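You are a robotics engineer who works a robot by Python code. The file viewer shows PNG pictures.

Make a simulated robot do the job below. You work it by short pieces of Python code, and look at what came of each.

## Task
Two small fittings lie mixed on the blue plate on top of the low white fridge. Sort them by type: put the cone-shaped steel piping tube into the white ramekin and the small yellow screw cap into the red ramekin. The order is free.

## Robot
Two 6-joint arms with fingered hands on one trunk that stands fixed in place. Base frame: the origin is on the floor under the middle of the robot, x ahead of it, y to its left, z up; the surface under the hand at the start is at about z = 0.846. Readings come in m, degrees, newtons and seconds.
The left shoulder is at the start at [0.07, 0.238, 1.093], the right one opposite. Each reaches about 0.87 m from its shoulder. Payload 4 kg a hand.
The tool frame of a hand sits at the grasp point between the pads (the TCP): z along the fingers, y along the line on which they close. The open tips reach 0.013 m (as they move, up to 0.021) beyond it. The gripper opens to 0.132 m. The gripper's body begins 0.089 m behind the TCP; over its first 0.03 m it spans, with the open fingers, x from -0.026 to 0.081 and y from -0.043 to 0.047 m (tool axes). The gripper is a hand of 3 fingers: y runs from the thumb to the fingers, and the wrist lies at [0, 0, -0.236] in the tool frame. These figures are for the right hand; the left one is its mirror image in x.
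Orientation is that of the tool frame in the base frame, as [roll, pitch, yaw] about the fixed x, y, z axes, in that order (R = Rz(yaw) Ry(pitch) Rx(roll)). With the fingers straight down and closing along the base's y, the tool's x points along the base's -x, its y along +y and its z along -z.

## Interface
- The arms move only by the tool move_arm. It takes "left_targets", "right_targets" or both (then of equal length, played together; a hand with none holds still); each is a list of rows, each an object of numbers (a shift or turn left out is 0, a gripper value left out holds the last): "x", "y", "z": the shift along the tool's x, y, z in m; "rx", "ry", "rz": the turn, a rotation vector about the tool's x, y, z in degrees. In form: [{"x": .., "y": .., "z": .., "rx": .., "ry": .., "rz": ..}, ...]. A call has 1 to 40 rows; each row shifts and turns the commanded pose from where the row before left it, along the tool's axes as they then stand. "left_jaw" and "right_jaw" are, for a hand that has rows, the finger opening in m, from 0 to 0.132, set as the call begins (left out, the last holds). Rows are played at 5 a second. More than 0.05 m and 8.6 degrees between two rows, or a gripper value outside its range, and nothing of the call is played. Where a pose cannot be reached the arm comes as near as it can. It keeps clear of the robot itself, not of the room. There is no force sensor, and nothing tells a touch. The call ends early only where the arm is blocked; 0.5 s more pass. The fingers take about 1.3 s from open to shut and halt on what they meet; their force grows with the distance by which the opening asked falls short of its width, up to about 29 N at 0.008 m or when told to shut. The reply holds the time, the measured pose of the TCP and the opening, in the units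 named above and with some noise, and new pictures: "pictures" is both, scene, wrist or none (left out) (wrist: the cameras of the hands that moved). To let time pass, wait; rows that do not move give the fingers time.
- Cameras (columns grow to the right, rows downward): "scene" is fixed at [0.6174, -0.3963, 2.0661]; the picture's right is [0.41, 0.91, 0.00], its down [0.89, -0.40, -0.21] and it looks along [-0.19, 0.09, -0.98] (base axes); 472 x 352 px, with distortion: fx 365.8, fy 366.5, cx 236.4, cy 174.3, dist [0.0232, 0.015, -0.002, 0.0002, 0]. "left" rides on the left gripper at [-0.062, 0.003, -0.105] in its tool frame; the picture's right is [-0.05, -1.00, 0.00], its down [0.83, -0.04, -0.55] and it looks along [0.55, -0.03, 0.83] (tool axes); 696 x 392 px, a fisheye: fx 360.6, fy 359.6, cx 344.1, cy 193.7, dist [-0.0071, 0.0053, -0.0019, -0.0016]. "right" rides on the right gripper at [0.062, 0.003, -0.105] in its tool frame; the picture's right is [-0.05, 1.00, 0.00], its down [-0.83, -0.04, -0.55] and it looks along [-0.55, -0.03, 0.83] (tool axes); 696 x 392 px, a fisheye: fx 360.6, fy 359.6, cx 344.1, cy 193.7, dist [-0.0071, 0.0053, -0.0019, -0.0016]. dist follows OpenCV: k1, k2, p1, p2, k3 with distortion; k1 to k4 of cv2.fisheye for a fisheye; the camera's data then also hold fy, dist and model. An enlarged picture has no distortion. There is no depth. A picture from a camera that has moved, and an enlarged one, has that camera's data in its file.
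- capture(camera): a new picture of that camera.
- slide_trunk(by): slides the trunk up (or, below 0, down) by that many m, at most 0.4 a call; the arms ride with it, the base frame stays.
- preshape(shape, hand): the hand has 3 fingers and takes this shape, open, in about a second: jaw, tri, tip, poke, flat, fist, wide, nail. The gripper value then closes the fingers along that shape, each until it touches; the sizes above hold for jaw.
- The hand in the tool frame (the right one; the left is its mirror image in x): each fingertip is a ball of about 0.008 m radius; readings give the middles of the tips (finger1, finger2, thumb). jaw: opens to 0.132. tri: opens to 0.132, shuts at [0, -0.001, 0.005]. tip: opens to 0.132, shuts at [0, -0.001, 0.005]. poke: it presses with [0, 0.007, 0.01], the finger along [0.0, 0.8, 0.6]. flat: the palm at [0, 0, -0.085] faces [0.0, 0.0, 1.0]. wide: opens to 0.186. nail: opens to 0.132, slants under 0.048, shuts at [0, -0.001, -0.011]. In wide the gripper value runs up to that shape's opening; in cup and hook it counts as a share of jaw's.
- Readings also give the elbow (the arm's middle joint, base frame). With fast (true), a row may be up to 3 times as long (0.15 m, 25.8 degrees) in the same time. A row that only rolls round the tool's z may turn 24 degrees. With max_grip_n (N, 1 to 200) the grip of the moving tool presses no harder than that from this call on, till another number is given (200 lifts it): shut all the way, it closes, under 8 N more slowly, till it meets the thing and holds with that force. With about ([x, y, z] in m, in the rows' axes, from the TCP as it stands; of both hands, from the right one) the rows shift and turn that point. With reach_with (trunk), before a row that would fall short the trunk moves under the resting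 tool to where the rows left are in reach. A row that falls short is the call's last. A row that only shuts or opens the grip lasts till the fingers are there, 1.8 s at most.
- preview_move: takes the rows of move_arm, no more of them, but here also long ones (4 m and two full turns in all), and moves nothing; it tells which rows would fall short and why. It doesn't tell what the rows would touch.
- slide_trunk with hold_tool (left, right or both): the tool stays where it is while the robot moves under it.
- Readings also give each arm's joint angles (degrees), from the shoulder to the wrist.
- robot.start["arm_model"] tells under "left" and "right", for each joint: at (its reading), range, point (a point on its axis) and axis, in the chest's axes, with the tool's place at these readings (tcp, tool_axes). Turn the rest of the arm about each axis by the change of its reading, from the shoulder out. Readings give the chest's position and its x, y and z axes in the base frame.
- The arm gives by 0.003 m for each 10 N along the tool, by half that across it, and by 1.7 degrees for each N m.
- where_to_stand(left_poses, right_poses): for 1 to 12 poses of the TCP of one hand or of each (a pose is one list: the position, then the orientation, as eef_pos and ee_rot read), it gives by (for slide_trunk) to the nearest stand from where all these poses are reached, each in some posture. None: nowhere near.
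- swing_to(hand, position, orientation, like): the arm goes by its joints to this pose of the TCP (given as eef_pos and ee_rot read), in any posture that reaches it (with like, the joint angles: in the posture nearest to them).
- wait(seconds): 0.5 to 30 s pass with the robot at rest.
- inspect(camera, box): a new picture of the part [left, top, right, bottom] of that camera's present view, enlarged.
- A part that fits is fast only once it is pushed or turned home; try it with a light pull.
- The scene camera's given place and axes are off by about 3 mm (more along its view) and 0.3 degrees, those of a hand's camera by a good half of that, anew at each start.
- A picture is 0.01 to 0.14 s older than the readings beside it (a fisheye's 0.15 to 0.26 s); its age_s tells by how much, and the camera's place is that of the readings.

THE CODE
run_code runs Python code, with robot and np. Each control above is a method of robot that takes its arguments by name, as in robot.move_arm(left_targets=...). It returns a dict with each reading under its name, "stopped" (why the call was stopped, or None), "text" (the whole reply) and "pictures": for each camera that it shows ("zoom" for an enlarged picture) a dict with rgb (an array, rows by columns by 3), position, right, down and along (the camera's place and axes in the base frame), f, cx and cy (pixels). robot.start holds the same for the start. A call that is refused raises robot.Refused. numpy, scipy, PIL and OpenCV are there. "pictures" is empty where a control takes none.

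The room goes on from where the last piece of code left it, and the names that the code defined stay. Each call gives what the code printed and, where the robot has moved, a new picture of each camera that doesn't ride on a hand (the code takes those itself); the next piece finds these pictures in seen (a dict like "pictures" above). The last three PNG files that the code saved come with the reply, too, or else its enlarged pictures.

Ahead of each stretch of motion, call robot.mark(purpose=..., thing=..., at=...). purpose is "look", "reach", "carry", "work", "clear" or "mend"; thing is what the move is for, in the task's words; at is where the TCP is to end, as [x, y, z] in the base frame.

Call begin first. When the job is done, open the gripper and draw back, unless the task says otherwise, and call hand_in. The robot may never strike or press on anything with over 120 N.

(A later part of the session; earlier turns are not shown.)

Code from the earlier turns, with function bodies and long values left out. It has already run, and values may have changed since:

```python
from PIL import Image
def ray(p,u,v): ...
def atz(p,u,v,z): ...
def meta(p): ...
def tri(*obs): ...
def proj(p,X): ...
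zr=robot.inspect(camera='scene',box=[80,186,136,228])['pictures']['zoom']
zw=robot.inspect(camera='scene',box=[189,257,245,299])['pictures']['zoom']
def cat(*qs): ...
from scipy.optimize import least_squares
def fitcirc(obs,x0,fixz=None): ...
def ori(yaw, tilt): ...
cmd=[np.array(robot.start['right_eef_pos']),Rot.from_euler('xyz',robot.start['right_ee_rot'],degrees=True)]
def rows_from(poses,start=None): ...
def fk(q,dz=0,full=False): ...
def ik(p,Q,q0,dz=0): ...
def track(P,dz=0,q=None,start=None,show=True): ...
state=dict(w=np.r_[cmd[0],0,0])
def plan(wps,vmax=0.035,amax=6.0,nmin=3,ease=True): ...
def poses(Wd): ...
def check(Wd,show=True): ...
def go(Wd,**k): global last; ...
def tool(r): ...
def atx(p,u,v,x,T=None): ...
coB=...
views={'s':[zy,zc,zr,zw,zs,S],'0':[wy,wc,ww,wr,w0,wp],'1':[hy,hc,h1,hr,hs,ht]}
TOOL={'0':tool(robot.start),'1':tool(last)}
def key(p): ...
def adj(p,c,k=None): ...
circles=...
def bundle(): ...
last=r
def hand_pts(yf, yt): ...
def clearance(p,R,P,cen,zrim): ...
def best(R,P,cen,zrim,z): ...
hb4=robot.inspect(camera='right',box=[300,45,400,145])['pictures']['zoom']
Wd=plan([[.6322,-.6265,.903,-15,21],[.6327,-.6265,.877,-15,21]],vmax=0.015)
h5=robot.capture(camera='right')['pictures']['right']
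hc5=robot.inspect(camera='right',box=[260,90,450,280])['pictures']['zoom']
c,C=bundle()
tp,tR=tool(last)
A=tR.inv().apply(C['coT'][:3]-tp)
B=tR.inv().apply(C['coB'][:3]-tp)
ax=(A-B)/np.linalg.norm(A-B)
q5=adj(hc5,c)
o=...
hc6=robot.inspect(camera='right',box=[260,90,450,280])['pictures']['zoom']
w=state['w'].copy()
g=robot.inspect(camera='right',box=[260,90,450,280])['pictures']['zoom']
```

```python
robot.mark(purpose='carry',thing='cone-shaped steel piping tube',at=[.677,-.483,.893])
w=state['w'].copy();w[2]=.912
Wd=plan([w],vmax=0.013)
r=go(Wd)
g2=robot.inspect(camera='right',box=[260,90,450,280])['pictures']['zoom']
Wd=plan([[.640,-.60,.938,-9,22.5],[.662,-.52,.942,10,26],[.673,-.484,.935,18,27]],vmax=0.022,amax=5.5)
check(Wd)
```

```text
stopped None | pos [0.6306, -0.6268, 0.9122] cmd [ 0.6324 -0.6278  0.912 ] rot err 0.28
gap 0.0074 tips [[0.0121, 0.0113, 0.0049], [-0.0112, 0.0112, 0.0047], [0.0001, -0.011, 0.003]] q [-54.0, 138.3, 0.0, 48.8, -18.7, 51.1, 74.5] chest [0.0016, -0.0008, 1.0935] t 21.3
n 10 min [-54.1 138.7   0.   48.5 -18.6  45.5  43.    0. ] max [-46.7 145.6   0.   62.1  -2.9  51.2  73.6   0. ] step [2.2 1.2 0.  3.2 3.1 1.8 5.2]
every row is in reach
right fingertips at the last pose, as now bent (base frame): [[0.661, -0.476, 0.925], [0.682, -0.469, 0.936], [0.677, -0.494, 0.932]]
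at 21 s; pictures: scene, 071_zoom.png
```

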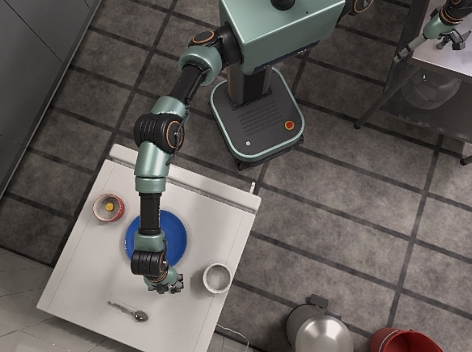

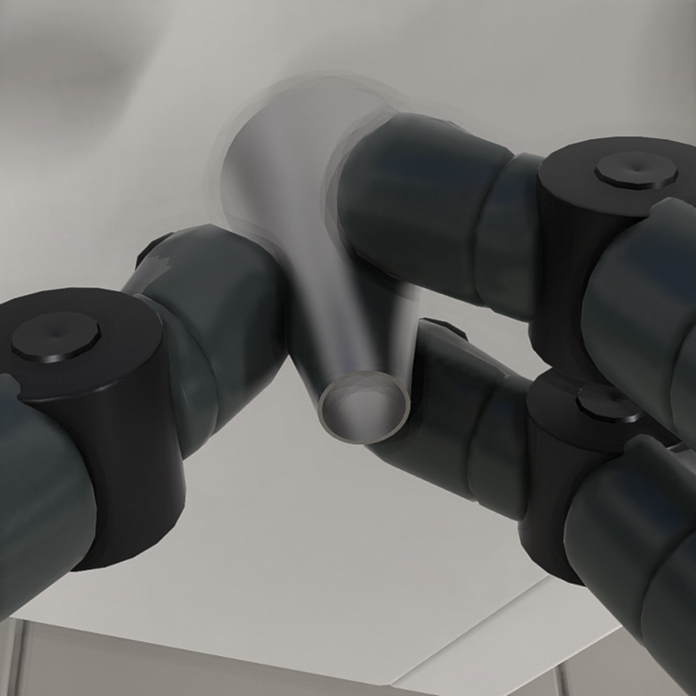

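```python
def cone_in_hand(p,tip_pts,base_pts,T):
    tp,tR=T
    def f(x):
        a=np.array([x[3],x[4],-1.]);a/=np.linalg.norm(a);r=[]
        for pts,cen,rad in((tip_pts,x[:3],.00415),(base_pts,x[:3]-a*.043,.0126)):
            for u,v in pts:
                o,d=ray(p,u,v);o=tR.inv().apply(o-tp);d=tR.inv().apply(d)
                X=o+d*((cen-o)@a)/(d@a);r.append(np.linalg.norm(X-cen)-rad)
        return np.array(r)*1000
    s=least_squares(f,[0,0,-.012,0,0],x_scale=[.01,.01,.01,1,1]);x=s.x;a=np.array([x[3],x[4],-1.]);a/=np.linalg.norm(a)
    print('tip',x[:3].round(4),'base',(x[:3]-a*.043).round(4),'axis',a.round(2),'res',np.abs(s.fun).max().round(2));return x[:3],x[:3]-a*.043,a
cone_in_hand(g,[(313,510),(405,506),(360,484),(358,533)],[(325,90),(214,185),(245,118),(400,112)],tool(last))
T_,B_,a_=cone_in_hand(g2,[(318,408),(410,405),(364,370),(364,445)],[(330,77),(221,185),(252,112),(395,100)],tool(last))
R=ori(18,27);aw=R.apply(a_);print('world axis',aw.round(2),'base rel',R.apply(B_).round(4),'lowest',R.apply(B_)[2]-.0126*np.hypot(*aw[:2]))
```

```text
tip [ 0.0892  0.0001 -0.0931] base [ 0.0599  0.0035 -0.0617] axis [ 0.68 -0.08 -0.73] res 0.56
tip [-0.001   0.0035 -0.0148] base [0.0013 0.0012 0.0281] axis [-0.05  0.05 -1.  ] res 0.28
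world axis [-0.4  -0.07  0.91] base rel [ 0.0106  0.0047 -0.0256] lowest -0.03077866807854927
at 21 s; pictures: none, as the robot has not moved
```

```python
Wd=plan([[.640,-.60,.940,-9,22.5],[.662,-.52,.946,10,26],[.672,-.485,.938,18,27]],vmax=0.024,amax=6)
r=go(Wd)
h7=robot.capture(camera='right')['pictures']['right']
hw7=robot.inspect(camera='right',box=[215,0,475,260])['pictures']['zoom']
Image.fromarray(h7['rgb']).save('a.png');Image.fromarray(hw7['rgb']).save('b.png')
```

```text
stopped None | pos [0.6703, -0.4839, 0.9393] cmd [ 0.672 -0.485  0.938] rot err 0.26
gap 0.0074 tips [[0.0121, 0.0113, 0.0049], [-0.0121, 0.01, 0.0054], [0.0001, -0.011, 0.003]] q [-46.7, 145.1, 0.0, 63.3, -4.2, 45.9, 43.6] chest [0.0018, -0.0006, 1.0935] t 23.8
at 24 s; pictures: scene, a.png, b.png
```

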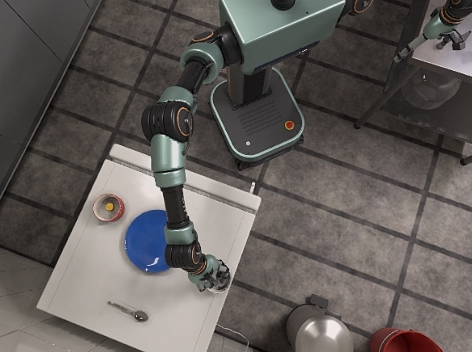

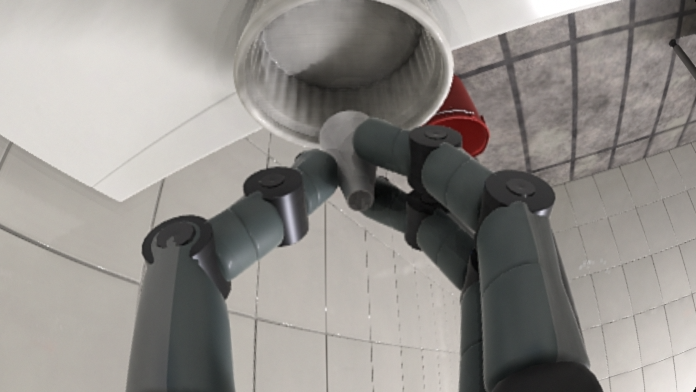

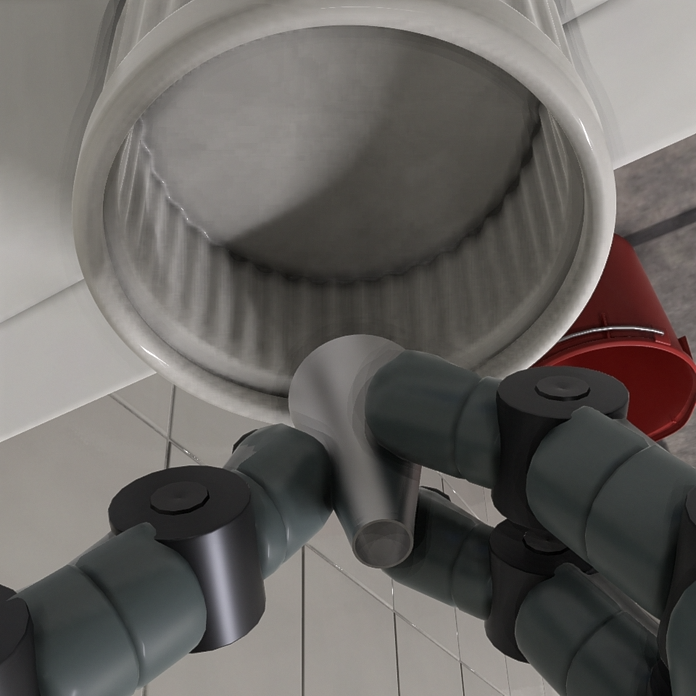

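```python
q7=hw7
pts=[(74,215),(616,200),(110,325),(180,385),(270,420),(560,330),(595,275)]
for z in(.888,.891,.894,.897):print(fitcirc([(q7,pts)],[.67,-.48,.89,.045],z),fitcirc([(q7,[(104,205),(585,195),(345,25),(200,62),(490,60),(180,352),(270,394)])],[.67,-.48,.89,.04],z))
print('joints',atx(hw7,564,387,0.023),atx(hw7,180,496,0.011))
P=hand_pts(.0175,.0175)
def conepts():
    a=np.linspace(0,2*np.pi,16,endpoint=False)
    return np.array([B_+.0126*np.array([np.cos(t),np.sin(t),0]) for t in a])
PP=np.vstack([P,conepts()])
cen=np.array([.668,-.4835])
for z in (.886,.889,.892,.895,.898):
    b=best(ori(18,27),PP,cen,.8945,z)
    q,e=ik(np.array([b[1],b[2],z]),ori(18,27),last['right_joint angles'])
    print(z,b,q.round(1),round(e,4))
```

```text
(array([ 0.6734, -0.4825,  0.888 ,  0.0479]), np.float64(0.0008)) (array([ 0.6707, -0.4828,  0.888 ,  0.042 ]), np.float64(0.0005))
(array([ 0.6707, -0.4834,  0.891 ,  0.0467]), np.float64(0.0008)) (array([ 0.6681, -0.4836,  0.891 ,  0.0409]), np.float64(0.0005))
(array([ 0.668 , -0.4842,  0.894 ,  0.0454]), np.float64(0.0007)) (array([ 0.6655, -0.4844,  0.894 ,  0.0398]), np.float64(0.0005))
(array([ 0.6653, -0.485 ,  0.897 ,  0.0442]), np.float64(0.0007)) (array([ 0.6629, -0.4853,  0.897 ,  0.0388]), np.float64(0.0005))
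joints [ 0.023   0.0267 -0.0148] [ 0.011  -0.0212 -0.0158]
0.886 (np.float64(0.0002), np.float64(0.678), np.float64(-0.4825)) [-54.4 146.1   0.   61.6   2.   41.1  39. ] 0.0
0.889 (np.float64(0.0018), np.float64(0.679), np.float64(-0.4835)) [-54.4 146.1   0.   61.    2.   41.7  39.1] 0.0
0.892 (np.float64(0.0029), np.float64(0.678), np.float64(-0.4845)) [-53.9 145.9   0.   61.1   1.5  41.9  39.3] 0.0
0.895 (np.float64(0.0042), np.float64(0.677), np.float64(-0.4845)) [-53.3 145.8   0.   61.5   1.   42.   39.6] 0.0
0.898 (np.float64(0.0057), np.float64(0.676), np.float64(-0.4855)) [-52.8 145.6   0.   61.6   0.5  42.3  39.9] 0.0
at 24 s; pictures: none, as the robot has not moved
```

```python
robot.mark(purpose='carry',thing='cone-shaped steel piping tube',at=[.678,-.485,.891])
Wd=plan([[.678,-.485,.891,18,27]],vmax=0.013)
r=go(Wd)
a=robot.capture(camera='right')['pictures']['right']
ok=abs(r['right_eef_pos'][2]-.891)<.0035 and r['stopped'] is None
if ok:
    robot.mark(purpose='clear',thing='cone-shaped steel piping tube',at=[.678,-.485,.891])
    r=go([state['w']]*2,right_jaw=0.021)
b=robot.capture(camera='right')['pictures']['right']
Image.fromarray(a['rgb']).save('a.png');Image.fromarray(b['rgb']).save('b.png')
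```

```text
stopped None | pos [0.678, -0.4849, 0.8906] cmd [ 0.678 -0.485  0.891] rot err 0.33
gap 0.0074 tips [[0.0121, 0.0113, 0.0049], [-0.0121, 0.01, 0.0054], [0.0001, -0.011, 0.003]] q [-53.3, 145.6, 0.0, 61.6, 1.1, 42.2, 39.3] chest [0.0019, -0.0006, 1.0935] t 25.1
stopped None | pos [0.6777, -0.4847, 0.8911] cmd [ 0.678 -0.485  0.891] rot err 0.32
gap 0.0206 tips [[0.0121, 0.018, 0.0044], [-0.0118, 0.0177, 0.0058], [0.0007, -0.0194, 0.0034]] q [-53.1, 145.5, 0.0, 61.7, 0.9, 42.1, 39.4] chest [0.0018, -0.0007, 1.0935] t 26.7
at 27 s; pictures: scene, a.png, b.png
```

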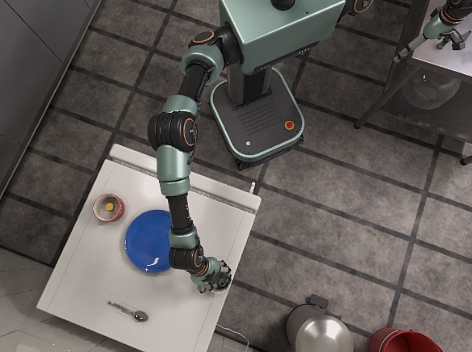

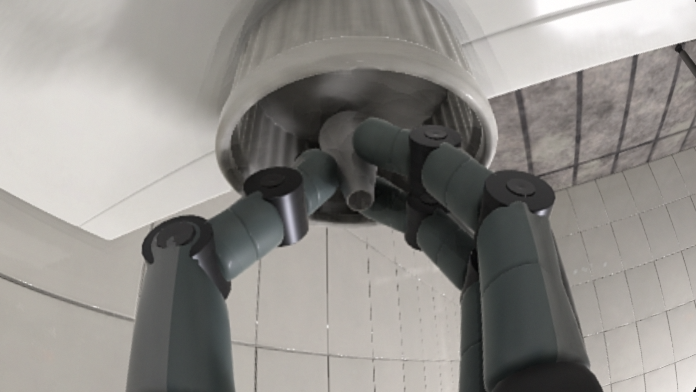

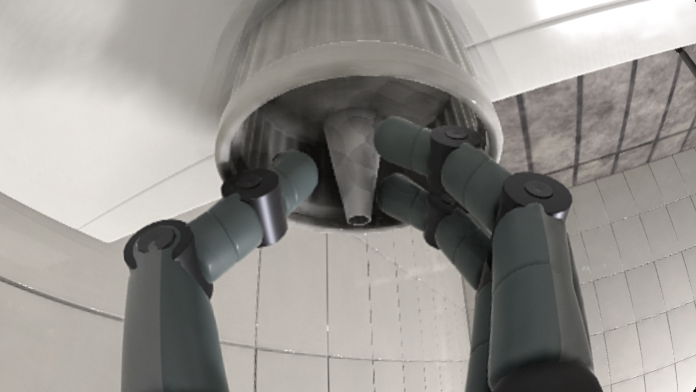

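```python
robot.mark(purpose='clear',thing='cone-shaped steel piping tube',at=[.50,-.52,1.06])
Wd=plan([[.672,-.487,.935,18,27]],vmax=0.02)
r=go(Wd)
Wd=plan([[.62,-.50,.99,13,22],[.50,-.52,1.06,0,8]],vmax=0.035)
check(Wd)
pv=robot.preview_move(right_targets=rows_from(poses(Wd)))['text']
if 'every row is in reach' in pv:
    r=go(Wd,right_jaw=0.132)
    f1=robot.inspect(camera='scene',box=[80,186,136,228])['pictures']['zoom']
    f2=robot.inspect(camera='scene',box=[189,257,245,299])['pictures']['zoom']
    f3=robot.capture(camera='right')['pictures']['right']
    Image.fromarray(np.vstack([cat(zr,zw),cat(f1,f2)])).save('a.png');Image.fromarray(f3['rgb']).save('b.png')
```

```text
stopped None | pos [0.6719, -0.4868, 0.9355] cmd [ 0.672 -0.487  0.935] rot err 0.22
gap 0.0194 tips [[0.0125, 0.0191, 0.0055], [-0.0118, 0.0177, 0.0058], [0.0007, -0.0194, 0.0034]] q [-47.6, 145.0, 0.0, 62.3, -3.5, 46.1, 42.9] chest [0.0017, -0.0006, 1.0935] t 27.9
n 9 min [-46.  136.    0.   63.4 -41.6  46.5  45.3   0. ] max [-14.4 144.7   0.   79.8  -6.   75.2  82.7   0. ] step [5.3 1.4 0.  3.1 6.6 5.1 6.4]
every row is in reach
right fingertips at the last pose, as now bent (base frame): [[0.488, -0.5, 1.053], [0.512, -0.501, 1.056], [0.5, -0.538, 1.056]]
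stopped None | pos [0.5002, -0.5184, 1.0606] cmd [ 0.5  -0.52  1.06] rot err 0.21
gap 0.1312 tips [[0.0121, 0.0733, 0.0047], [-0.0115, 0.0736, 0.0057], [0.0002, -0.0754, 0.0043]] q [-13.7, 136.1, 0.0, 80.2, -41.8, 75.4, 82.8] chest [0.0008, -0.0002, 1.0923] t 30.2
at 30 s; pictures: scene, a.png, b.png
```

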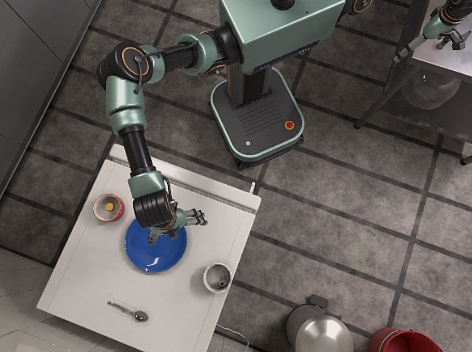

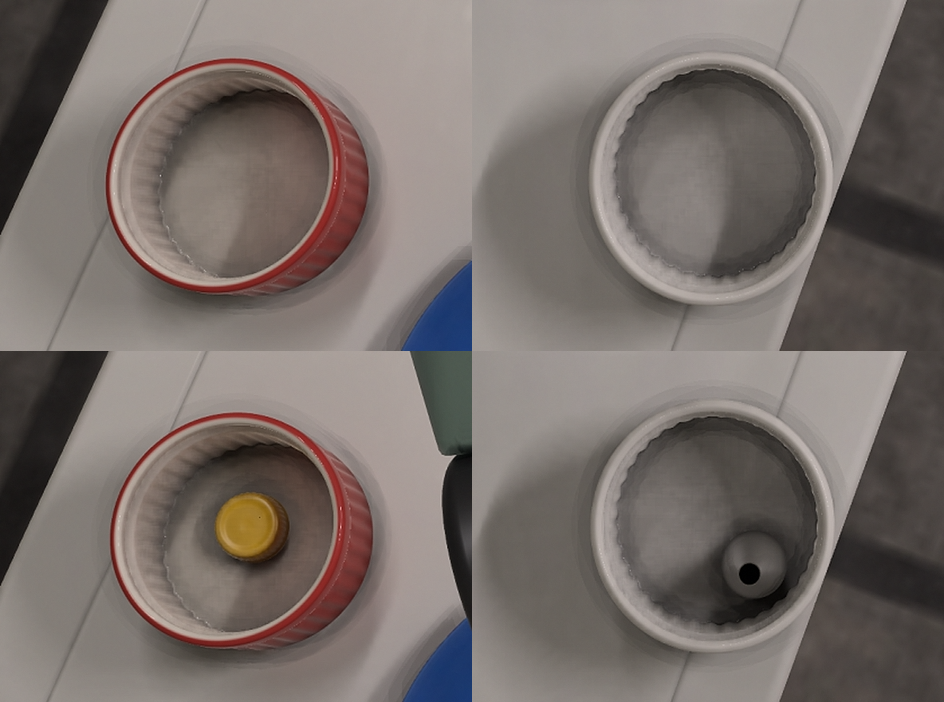

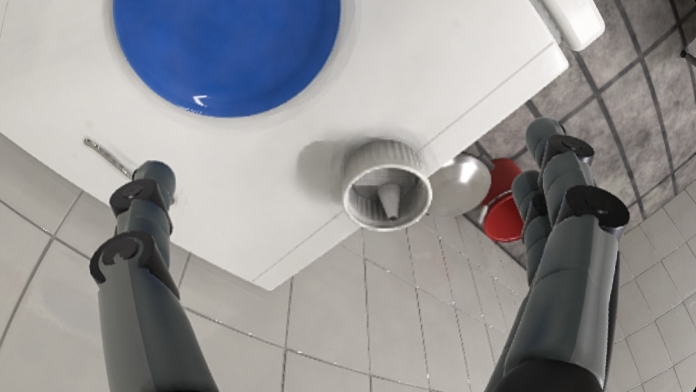

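```python
def rimc(p,box):
    return None
print('red shift mm',(1000*(atz(f1,228,179,.894)-atz(zr,224,175.5,.894))).round(1))
print('white shift mm',(1000*(atz(f2,241.5,174.5,.894)-atz(zw,239.5,178.5,.894))).round(1))
e=robot.inspect(camera='scene',box=[80,170,250,335])['pictures']['zoom']
o=np.array(Image.open('002_zoom.png').convert('RGB'))
Image.fromarray(np.hstack([o,e['rgb']])).save('a.png')
```

```text
red shift mm [1.9 0.9 0. ]
white shift mm [-1.   1.2  0. ]
Traceback (most recent call last):
  File "code35", line 6, in <module>
    o=np.array(Image.open('002_zoom.png').convert('RGB'))
               ~~~~~~~~~~^^^^^^^^^^^^^^^^
FileNotFoundError: [Errno 2] No such file or directory: '002_zoom.png'
at 30 s; pictures: 091_zoom.png
```

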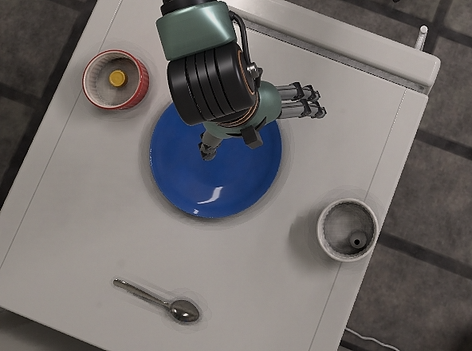

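Request:
hand_in()

```text
Handed in.
```

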